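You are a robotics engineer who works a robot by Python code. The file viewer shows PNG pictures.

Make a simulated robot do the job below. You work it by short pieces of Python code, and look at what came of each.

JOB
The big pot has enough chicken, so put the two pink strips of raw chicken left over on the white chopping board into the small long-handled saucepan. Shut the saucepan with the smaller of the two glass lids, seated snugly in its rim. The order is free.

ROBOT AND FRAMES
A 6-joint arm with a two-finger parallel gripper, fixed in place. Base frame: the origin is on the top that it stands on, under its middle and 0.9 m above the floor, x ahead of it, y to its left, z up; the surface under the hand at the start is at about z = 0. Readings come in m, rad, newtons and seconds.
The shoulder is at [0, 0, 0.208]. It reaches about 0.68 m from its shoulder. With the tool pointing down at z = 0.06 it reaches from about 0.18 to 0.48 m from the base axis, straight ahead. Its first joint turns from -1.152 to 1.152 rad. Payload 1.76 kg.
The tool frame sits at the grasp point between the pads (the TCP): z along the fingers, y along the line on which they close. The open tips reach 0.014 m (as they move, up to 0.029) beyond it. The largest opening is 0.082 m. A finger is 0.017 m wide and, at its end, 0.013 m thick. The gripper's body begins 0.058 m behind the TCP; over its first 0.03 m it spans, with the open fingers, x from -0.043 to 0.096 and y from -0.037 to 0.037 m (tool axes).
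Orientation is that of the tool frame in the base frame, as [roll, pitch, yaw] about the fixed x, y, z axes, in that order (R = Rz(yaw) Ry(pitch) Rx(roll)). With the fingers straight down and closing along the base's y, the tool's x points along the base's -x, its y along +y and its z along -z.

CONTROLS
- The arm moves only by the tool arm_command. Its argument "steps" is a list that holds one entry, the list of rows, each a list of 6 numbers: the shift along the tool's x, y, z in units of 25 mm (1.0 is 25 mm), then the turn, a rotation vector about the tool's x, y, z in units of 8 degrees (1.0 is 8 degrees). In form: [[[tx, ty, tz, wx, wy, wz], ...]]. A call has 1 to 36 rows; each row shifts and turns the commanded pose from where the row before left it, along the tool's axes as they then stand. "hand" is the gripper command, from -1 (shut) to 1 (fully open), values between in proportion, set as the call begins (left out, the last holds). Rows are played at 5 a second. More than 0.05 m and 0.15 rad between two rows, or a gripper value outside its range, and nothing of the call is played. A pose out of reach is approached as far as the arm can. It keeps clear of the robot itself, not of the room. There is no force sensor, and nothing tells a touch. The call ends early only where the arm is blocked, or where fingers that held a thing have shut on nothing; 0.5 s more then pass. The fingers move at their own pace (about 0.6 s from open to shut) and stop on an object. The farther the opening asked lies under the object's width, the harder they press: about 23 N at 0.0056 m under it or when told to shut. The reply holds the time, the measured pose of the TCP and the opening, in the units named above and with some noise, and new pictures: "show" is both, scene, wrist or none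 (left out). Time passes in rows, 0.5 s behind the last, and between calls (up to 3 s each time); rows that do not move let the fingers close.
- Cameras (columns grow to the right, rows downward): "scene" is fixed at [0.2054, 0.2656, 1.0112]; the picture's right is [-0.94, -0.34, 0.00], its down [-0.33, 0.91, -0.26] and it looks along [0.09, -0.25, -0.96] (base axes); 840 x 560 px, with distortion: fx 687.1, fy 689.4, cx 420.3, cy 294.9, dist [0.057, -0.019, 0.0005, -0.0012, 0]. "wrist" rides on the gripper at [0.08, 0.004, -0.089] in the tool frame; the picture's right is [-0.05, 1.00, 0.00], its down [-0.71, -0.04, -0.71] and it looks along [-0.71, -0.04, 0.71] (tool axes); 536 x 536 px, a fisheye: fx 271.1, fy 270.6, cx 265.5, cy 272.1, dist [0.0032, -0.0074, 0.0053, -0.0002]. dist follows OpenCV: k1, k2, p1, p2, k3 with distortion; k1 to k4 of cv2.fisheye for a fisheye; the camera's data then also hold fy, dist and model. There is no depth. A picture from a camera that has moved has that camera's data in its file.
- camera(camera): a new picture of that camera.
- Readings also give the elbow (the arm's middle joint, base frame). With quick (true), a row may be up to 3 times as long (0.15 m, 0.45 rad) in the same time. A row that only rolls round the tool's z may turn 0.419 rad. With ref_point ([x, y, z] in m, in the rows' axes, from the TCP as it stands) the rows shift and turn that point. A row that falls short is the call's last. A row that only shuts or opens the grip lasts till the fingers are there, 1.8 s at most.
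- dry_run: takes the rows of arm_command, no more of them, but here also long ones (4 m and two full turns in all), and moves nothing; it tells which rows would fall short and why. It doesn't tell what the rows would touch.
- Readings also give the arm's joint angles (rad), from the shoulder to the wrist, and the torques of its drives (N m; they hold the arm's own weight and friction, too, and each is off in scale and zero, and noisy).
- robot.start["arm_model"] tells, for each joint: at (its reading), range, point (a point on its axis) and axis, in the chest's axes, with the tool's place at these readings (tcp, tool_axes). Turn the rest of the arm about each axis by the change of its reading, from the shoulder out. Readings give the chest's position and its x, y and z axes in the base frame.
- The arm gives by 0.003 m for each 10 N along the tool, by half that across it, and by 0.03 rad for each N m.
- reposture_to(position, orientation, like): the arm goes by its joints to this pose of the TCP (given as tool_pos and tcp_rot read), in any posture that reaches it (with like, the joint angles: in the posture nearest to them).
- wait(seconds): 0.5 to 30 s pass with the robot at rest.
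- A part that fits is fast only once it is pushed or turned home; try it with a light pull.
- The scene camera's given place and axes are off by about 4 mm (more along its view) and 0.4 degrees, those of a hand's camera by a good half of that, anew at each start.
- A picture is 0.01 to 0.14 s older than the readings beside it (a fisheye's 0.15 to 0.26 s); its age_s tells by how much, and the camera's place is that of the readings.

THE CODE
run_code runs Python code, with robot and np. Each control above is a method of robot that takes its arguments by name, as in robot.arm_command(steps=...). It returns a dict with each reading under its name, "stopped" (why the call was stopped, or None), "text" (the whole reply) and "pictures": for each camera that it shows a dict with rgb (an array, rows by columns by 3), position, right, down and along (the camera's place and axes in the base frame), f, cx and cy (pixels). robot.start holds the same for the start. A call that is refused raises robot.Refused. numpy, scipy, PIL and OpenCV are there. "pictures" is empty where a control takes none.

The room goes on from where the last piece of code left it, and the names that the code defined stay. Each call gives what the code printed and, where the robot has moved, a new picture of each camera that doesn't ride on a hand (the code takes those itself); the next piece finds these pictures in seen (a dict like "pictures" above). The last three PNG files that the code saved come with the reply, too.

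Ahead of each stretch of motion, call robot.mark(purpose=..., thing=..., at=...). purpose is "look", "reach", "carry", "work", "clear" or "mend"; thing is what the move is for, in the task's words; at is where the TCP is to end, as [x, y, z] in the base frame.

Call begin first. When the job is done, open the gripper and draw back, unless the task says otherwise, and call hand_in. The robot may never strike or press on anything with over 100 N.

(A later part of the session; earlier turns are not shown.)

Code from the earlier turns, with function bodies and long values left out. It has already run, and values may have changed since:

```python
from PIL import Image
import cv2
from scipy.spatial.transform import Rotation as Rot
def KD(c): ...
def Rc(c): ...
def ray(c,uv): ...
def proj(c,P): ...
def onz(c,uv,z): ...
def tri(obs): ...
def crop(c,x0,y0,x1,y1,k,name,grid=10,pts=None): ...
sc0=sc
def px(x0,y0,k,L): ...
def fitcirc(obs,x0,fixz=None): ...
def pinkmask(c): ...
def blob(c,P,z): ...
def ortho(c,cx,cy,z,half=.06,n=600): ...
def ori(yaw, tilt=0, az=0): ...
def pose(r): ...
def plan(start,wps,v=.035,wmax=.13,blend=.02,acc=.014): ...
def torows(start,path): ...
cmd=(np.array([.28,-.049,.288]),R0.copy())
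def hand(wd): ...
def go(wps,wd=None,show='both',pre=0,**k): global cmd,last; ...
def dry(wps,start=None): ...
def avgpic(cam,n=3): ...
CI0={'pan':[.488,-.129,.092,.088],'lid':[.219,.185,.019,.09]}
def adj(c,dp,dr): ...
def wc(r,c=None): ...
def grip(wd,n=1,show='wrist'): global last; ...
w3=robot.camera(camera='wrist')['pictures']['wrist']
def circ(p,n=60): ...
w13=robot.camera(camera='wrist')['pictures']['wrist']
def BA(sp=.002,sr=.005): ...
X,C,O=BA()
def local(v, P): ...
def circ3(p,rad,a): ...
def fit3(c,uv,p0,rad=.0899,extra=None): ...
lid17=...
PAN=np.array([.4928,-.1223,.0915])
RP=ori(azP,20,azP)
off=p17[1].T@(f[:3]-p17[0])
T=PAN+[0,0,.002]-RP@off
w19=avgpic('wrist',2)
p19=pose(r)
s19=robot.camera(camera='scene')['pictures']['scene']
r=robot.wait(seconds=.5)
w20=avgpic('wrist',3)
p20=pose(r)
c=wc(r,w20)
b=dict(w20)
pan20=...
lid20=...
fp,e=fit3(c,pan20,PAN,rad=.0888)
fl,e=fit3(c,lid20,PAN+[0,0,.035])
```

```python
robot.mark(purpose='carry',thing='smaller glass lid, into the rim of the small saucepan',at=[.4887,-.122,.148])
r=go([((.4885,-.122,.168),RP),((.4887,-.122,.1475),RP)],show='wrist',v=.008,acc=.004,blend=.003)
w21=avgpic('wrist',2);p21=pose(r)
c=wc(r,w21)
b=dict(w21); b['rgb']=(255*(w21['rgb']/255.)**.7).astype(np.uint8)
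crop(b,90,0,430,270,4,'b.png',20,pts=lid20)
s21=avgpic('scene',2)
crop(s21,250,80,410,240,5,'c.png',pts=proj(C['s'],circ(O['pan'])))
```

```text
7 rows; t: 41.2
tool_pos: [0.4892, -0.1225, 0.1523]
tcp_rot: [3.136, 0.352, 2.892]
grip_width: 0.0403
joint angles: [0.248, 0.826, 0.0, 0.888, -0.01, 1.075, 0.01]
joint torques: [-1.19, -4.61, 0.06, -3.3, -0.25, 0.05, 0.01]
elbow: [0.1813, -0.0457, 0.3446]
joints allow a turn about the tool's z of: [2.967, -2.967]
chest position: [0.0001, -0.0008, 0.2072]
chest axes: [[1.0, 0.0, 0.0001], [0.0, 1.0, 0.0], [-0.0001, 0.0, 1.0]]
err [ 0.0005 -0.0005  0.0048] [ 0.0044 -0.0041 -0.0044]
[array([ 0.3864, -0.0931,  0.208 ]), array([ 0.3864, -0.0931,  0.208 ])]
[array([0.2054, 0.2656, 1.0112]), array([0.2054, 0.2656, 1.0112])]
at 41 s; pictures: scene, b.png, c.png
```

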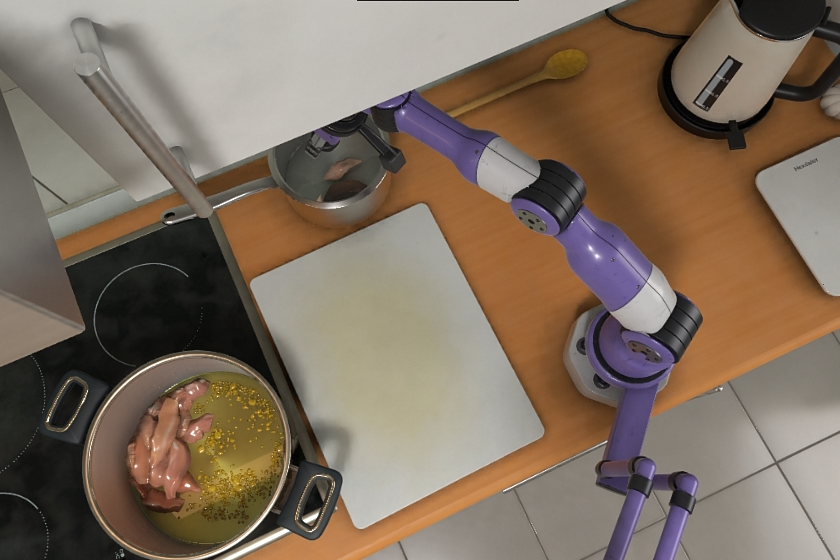

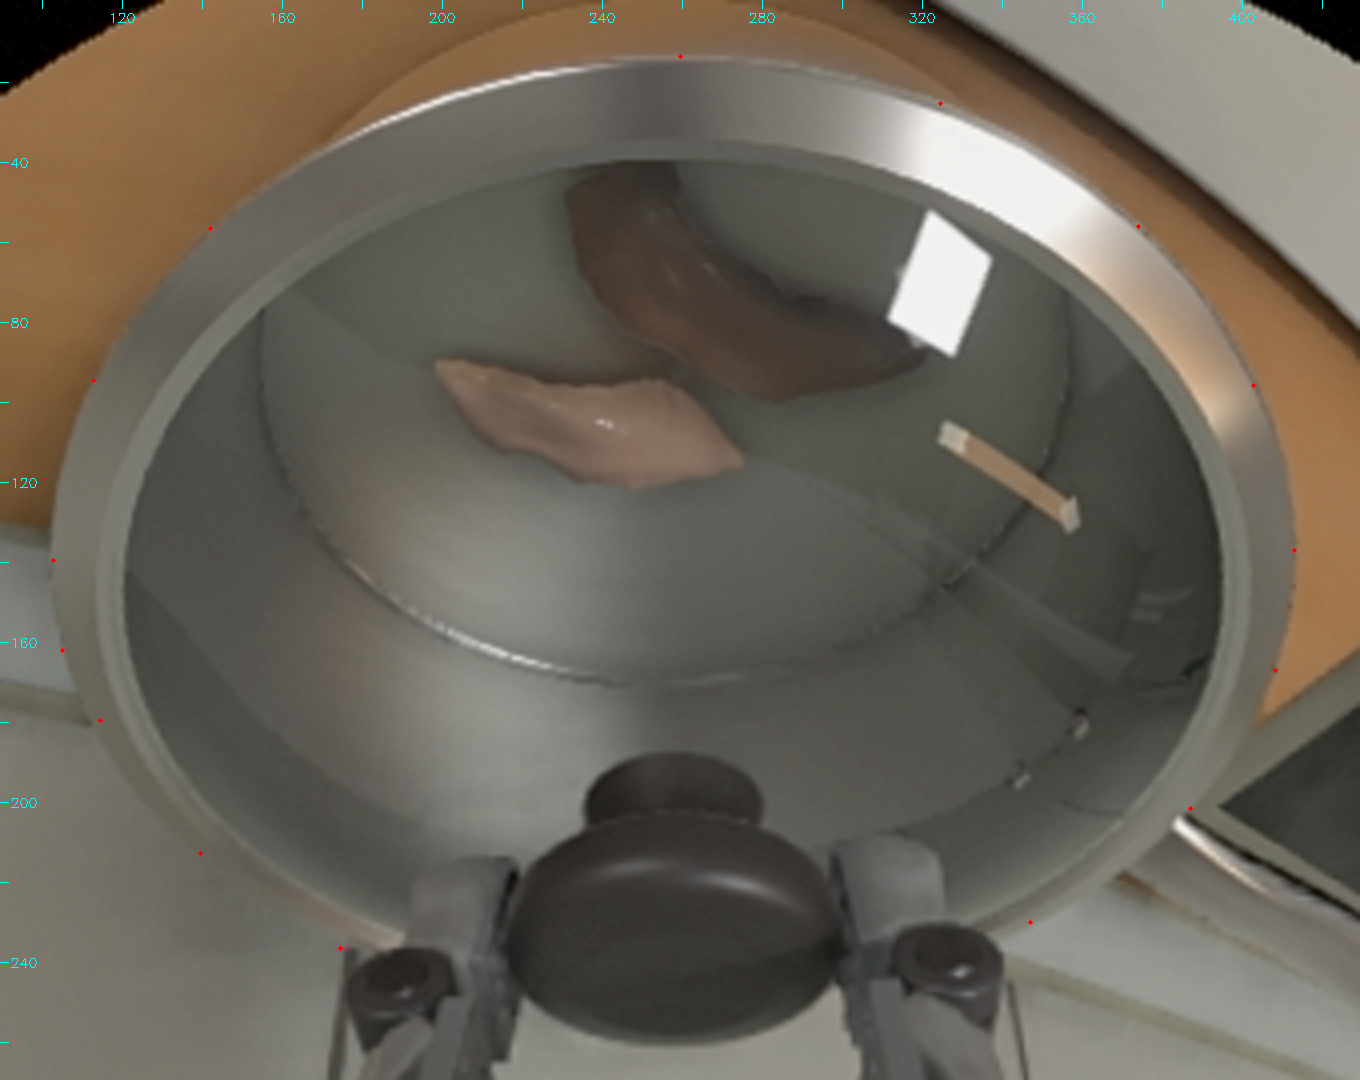

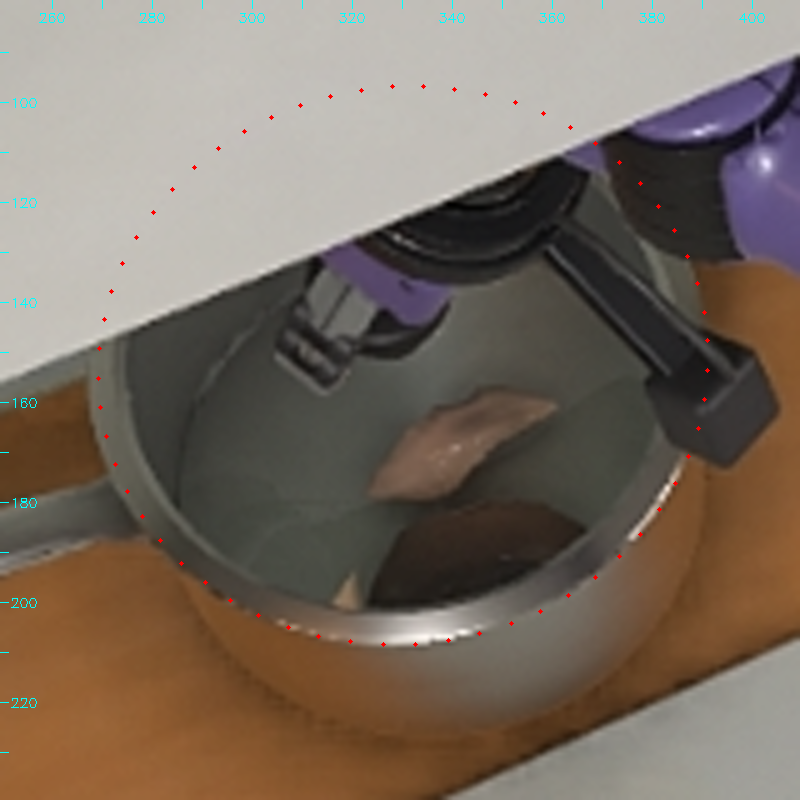

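```python
def gam(c,g=.7):
    b=dict(c); b['rgb']=(255*(c['rgb']/255.)**g).astype(np.uint8); return b
crop(gam(w3),300,235,470,335,7,'a.png')
crop(gam(w13),0,80,200,180,6,'b.png')
fl2,e=fit3(c,lid20,PAN); print(fl2,e)
# skirt's lower edge, seen through the glass while the lid hung free
c20=wc({'tool_pos':p20[0],'tcp_rot':Rot.from_matrix(p20[1]).as_euler('xyz')},w20)
sk=px(90,0,4,[(143,600),(165,700),(225,790),(300,853),(390,905),(1190,440),(1205,540),(1192,650),(1140,745),(1060,830),(960,893)])
print('skirt edge',fitcirc([(c20,sk)],[.49,-.12,.12,.08],fixz=.118),fitcirc([(c20,sk)],[.49,-.12,.12,.08],fixz=.114),fl[:3])
inn=px(90,0,4,[(162,460),(180,570),(240,680),(330,762),(440,812),(560,833),(800,825),(920,780),(1030,700),(1105,595),(1136,470),(1118,350)])
print('pan inner edge',[fitcirc([(c20,inn)],[.49,-.12,.12,.08],fixz=z) for z in (.0926,.089,.086)],fp[:3])
```

```text
[ 0.4936 -0.1247  0.0951 -0.0018 -0.0099] 0.7324421110693049
skirt edge (array([ 0.4968, -0.1221,  0.1139,  0.082 ]), np.float64(0.0007007067196433244)) (array([ 0.5003, -0.1233, -0.4046,  0.0846]), np.float64(0.0007233642725846074)) [ 0.4933 -0.1203  0.1281]
pan inner edge [(array([ 0.4903, -0.1243,  0.12  ,  0.081 ]), np.float64(0.0007704975569212313)), (array([ 0.4927, -0.1252,  0.12  ,  0.0829]), np.float64(0.0007891006371403484)), (array([ 0.4948, -0.126 ,  0.12  ,  0.0846]), np.float64(0.000804603204110862))] [ 0.4947 -0.1252  0.0926]
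at 41 s; pictures: a.png, b.png
```

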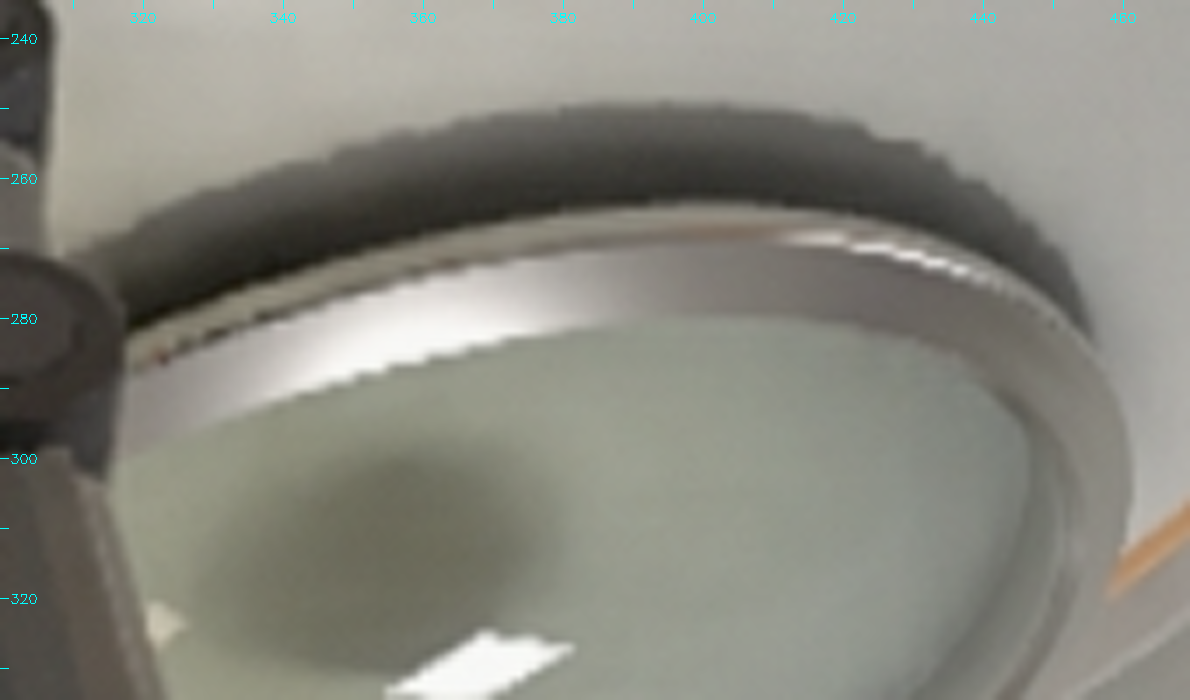

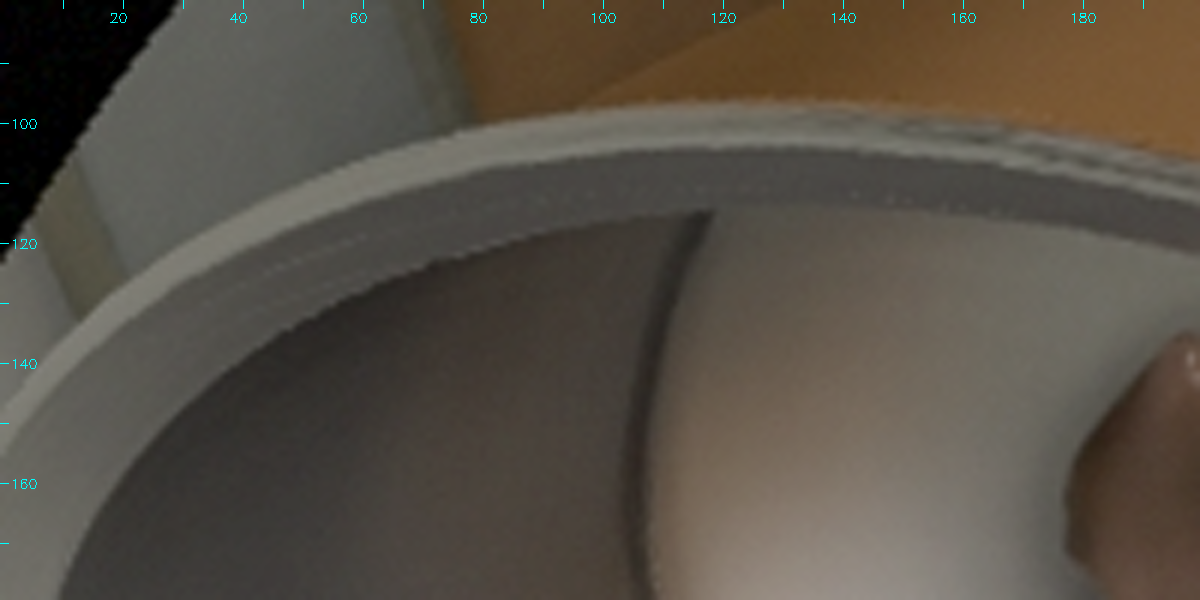

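```python
robot.mark(purpose='clear',thing='smaller glass lid',at=[.33,-.083,.20])
r=grip(.082,show=None)
r=go([(cmd[0]-.05*RP[:,2],RP),((.33,-.083,.20),RP)],show=None,blend=.012)
w22=avgpic('wrist',3);p22=pose(r); c=wc(r,w22)
crop(gam(w22),160,130,360,300,6,'a.png',20)
s22=avgpic('scene',3)
crop(s22,150,80,410,240,5,'c.png')
d=np.abs(cv2.GaussianBlur(s22['rgb'],(3,3),0).astype(int)-cv2.GaussianBlur(sc0['rgb'],(3,3),0).astype(int))
Image.fromarray(np.clip(d*3,0,255).astype(np.uint8)).save('d.png')
```

```text
t: 42.4
tool_pos: [0.4885, -0.122, 0.1473]
tcp_rot: [3.138, 0.347, 2.895]
grip_width: 0.0816
joint angles: [0.244, 0.836, 0.0, 0.888, -0.007, 1.07, 0.009]
joint torques: [-0.32, -7.53, 0.01, -7.44, 0.13, -0.41, 0.0]
elbow: [0.1791, -0.0464, 0.3443]
joints allow a turn about the tool's z of: [2.967, -2.967]
chest position: [0.0001, -0.0008, 0.2072]
chest axes: [[1.0, 0.0, 0.0], [0.0, 1.0, 0.0], [0.0, 0.0, 1.0]]
8 rows; t: 44.4
tool_pos: [0.3293, -0.0822, 0.201]
tcp_rot: [3.138, 0.35, 2.895]
grip_width: 0.0816
joint angles: [0.248, 0.016, 0.0, 1.874, -0.007, 0.902, 0.005]
joint torques: [-0.51, -3.79, 0.13, -7.64, 0.11, -0.33, 0.02]
elbow: [0.0278, -0.0098, 0.4374]
joints allow a turn about the tool's z of: [2.967, -2.967]
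chest position: [0.0001, -0.0008, 0.2072]
chest axes: [[1.0, 0.0, 0.0], [0.0, 1.0, 0.0], [0.0, 0.0, 1.0]]
err [-0.0007  0.0008  0.001 ] [ 0.003  -0.0017 -0.0021]
[array([ 0.2277, -0.0525,  0.2567]), array([ 0.2277, -0.0525,  0.2567]), array([ 0.2277, -0.0525,  0.2567])]
[array([0.2054, 0.2656, 1.0112]), array([0.2054, 0.2656, 1.0112]), array([0.2054, 0.2656, 1.0112])]
at 44 s; pictures: scene, a.png, c.png, d.png
```

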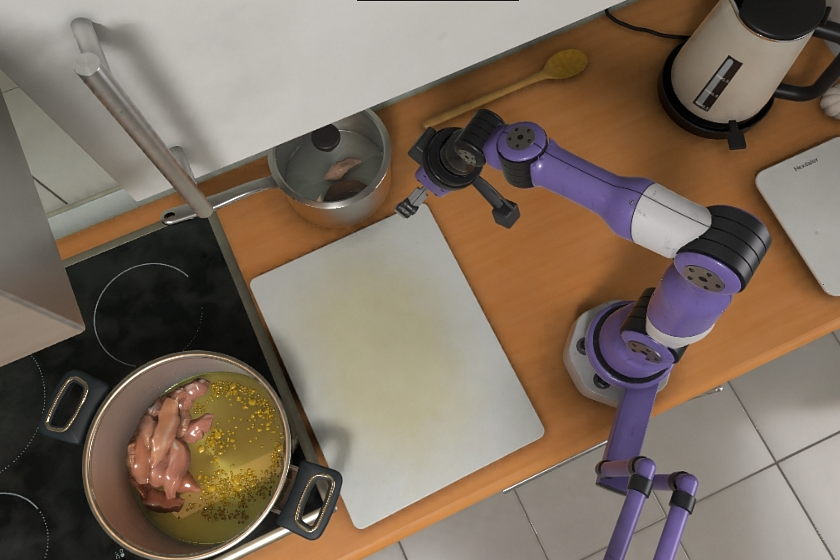

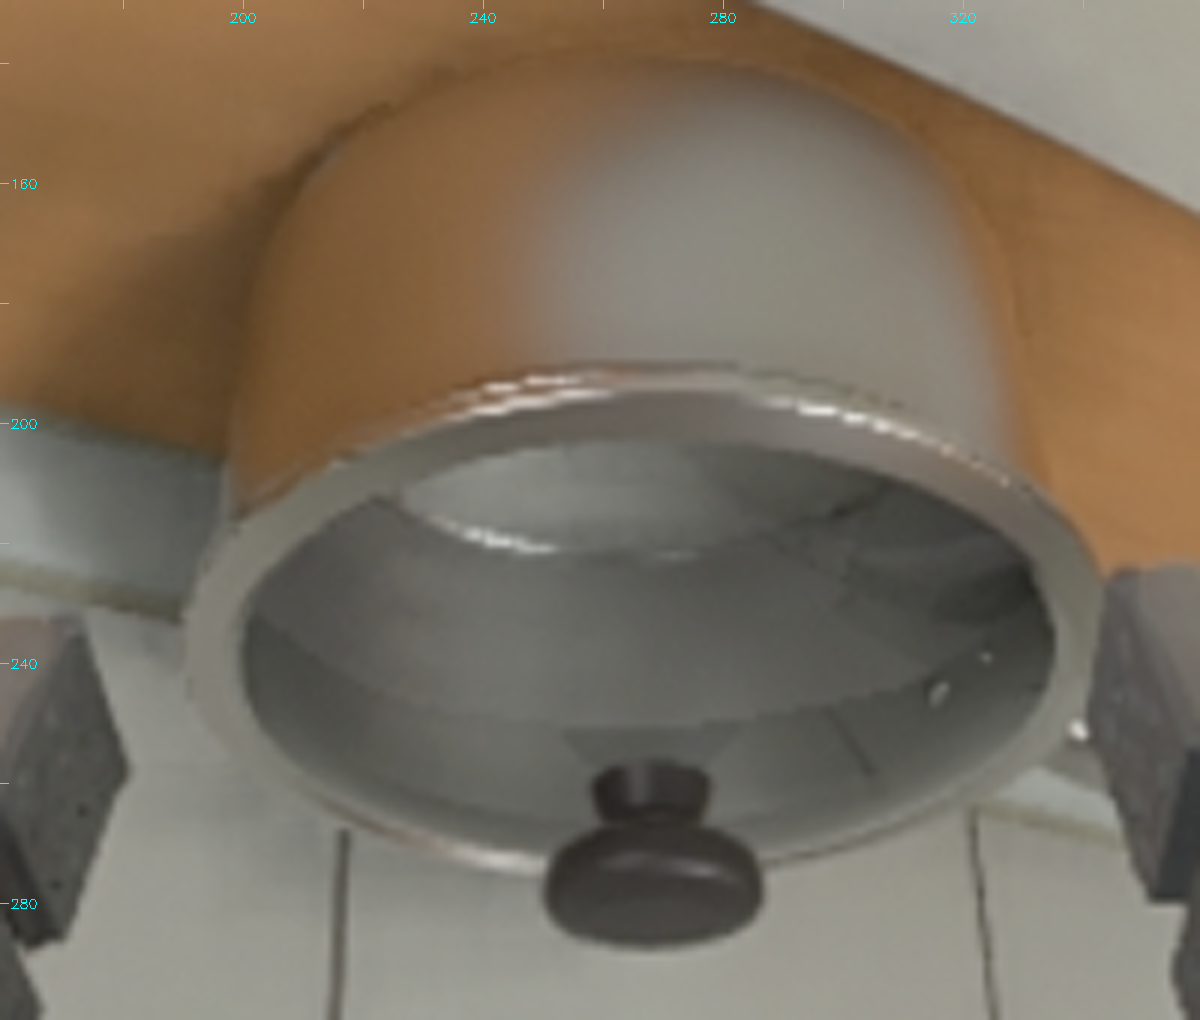

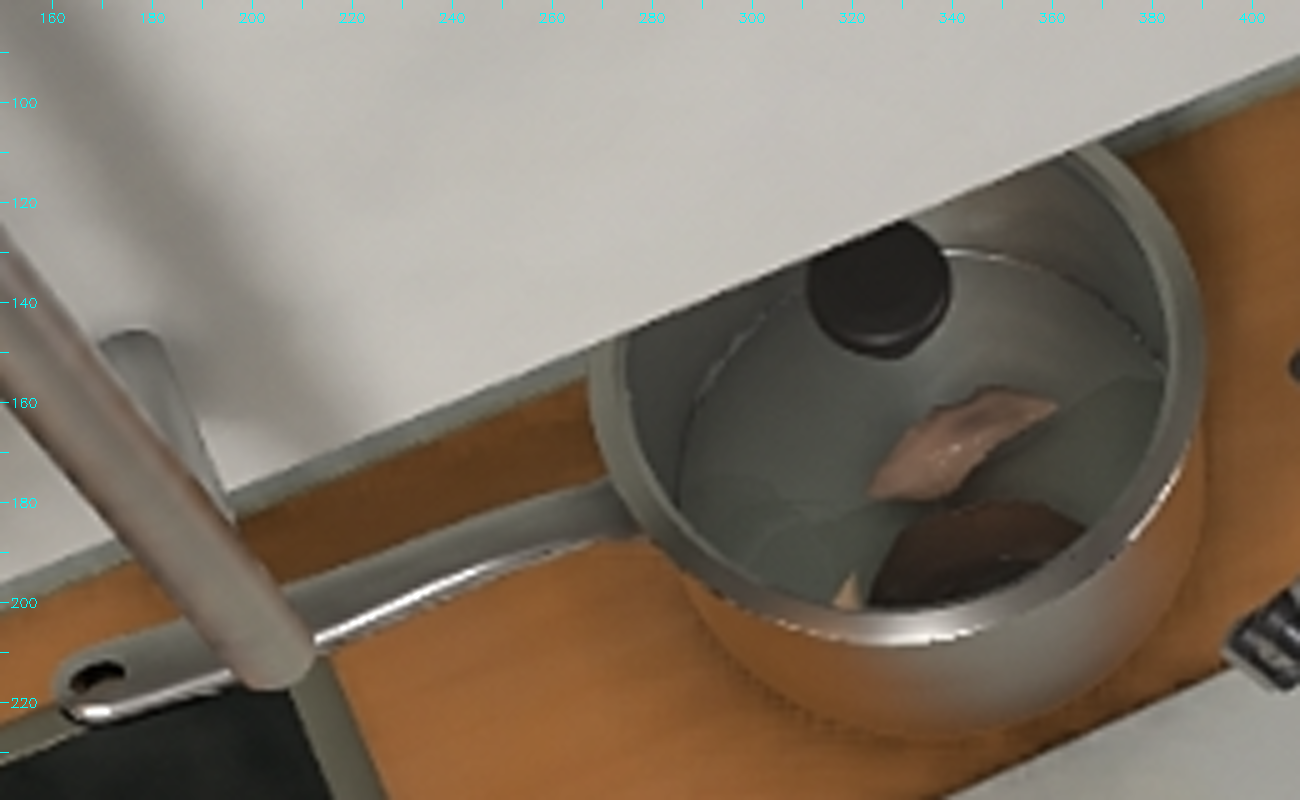

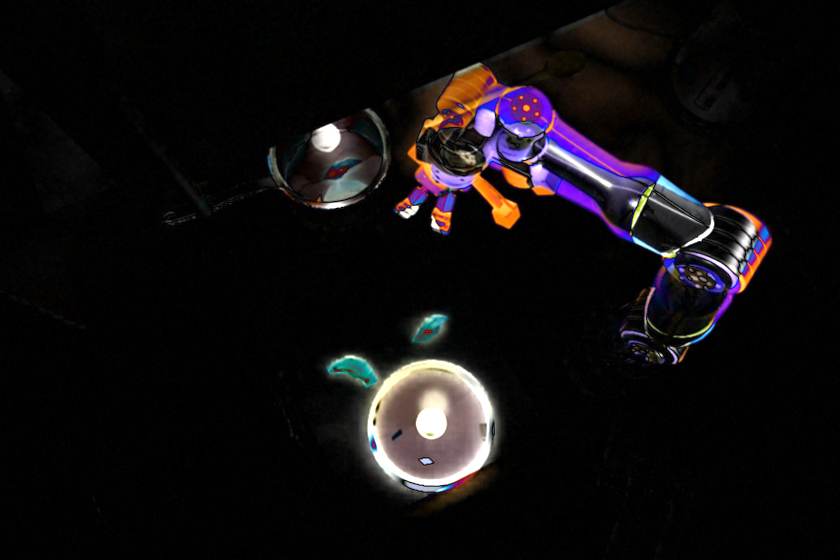

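```python
ls=px(150,80,5,[(589,350),(593,420),(615,485),(690,572),(780,622),(900,646),(1000,633),(1100,577),(1170,498),(1205,390),(1202,300),(1170,215),(1105,145)])
print('scene',fitcirc([(C['s'],ls)],CI0['pan'],fixz=O['pan'][2]+.0025),'pan',O['pan'])
print('knob',onz(C['s'],px(150,80,5,[(879,281)])[0],O['pan'][2]+.0025+.0434))
lw=px(160,130,6,[(184,650),(205,565),(280,495),(400,432),(540,387),(660,373),(800,390),(930,432),(1040,495),(1095,570),(1098,660),(1050,745),(950,808),(820,857),(500,874),(380,840),(280,785),(210,720)])
print('wrist',fit3(c,lw,PAN))
```

```text
scene (array([ 0.4927, -0.1226,  0.0925,  0.0901]), np.float64(0.0007662736903246976)) pan [ 0.4922 -0.1231  0.0916  0.0888]
knob [ 0.4934 -0.1234  0.1375]
wrist (array([ 0.4944, -0.1248,  0.093 , -0.0076, -0.0094]), np.float64(0.55980513507222))
at 44 s; pictures: none, as the robot has not moved
```

Request:
hand_in()

```text
Handed in.
```

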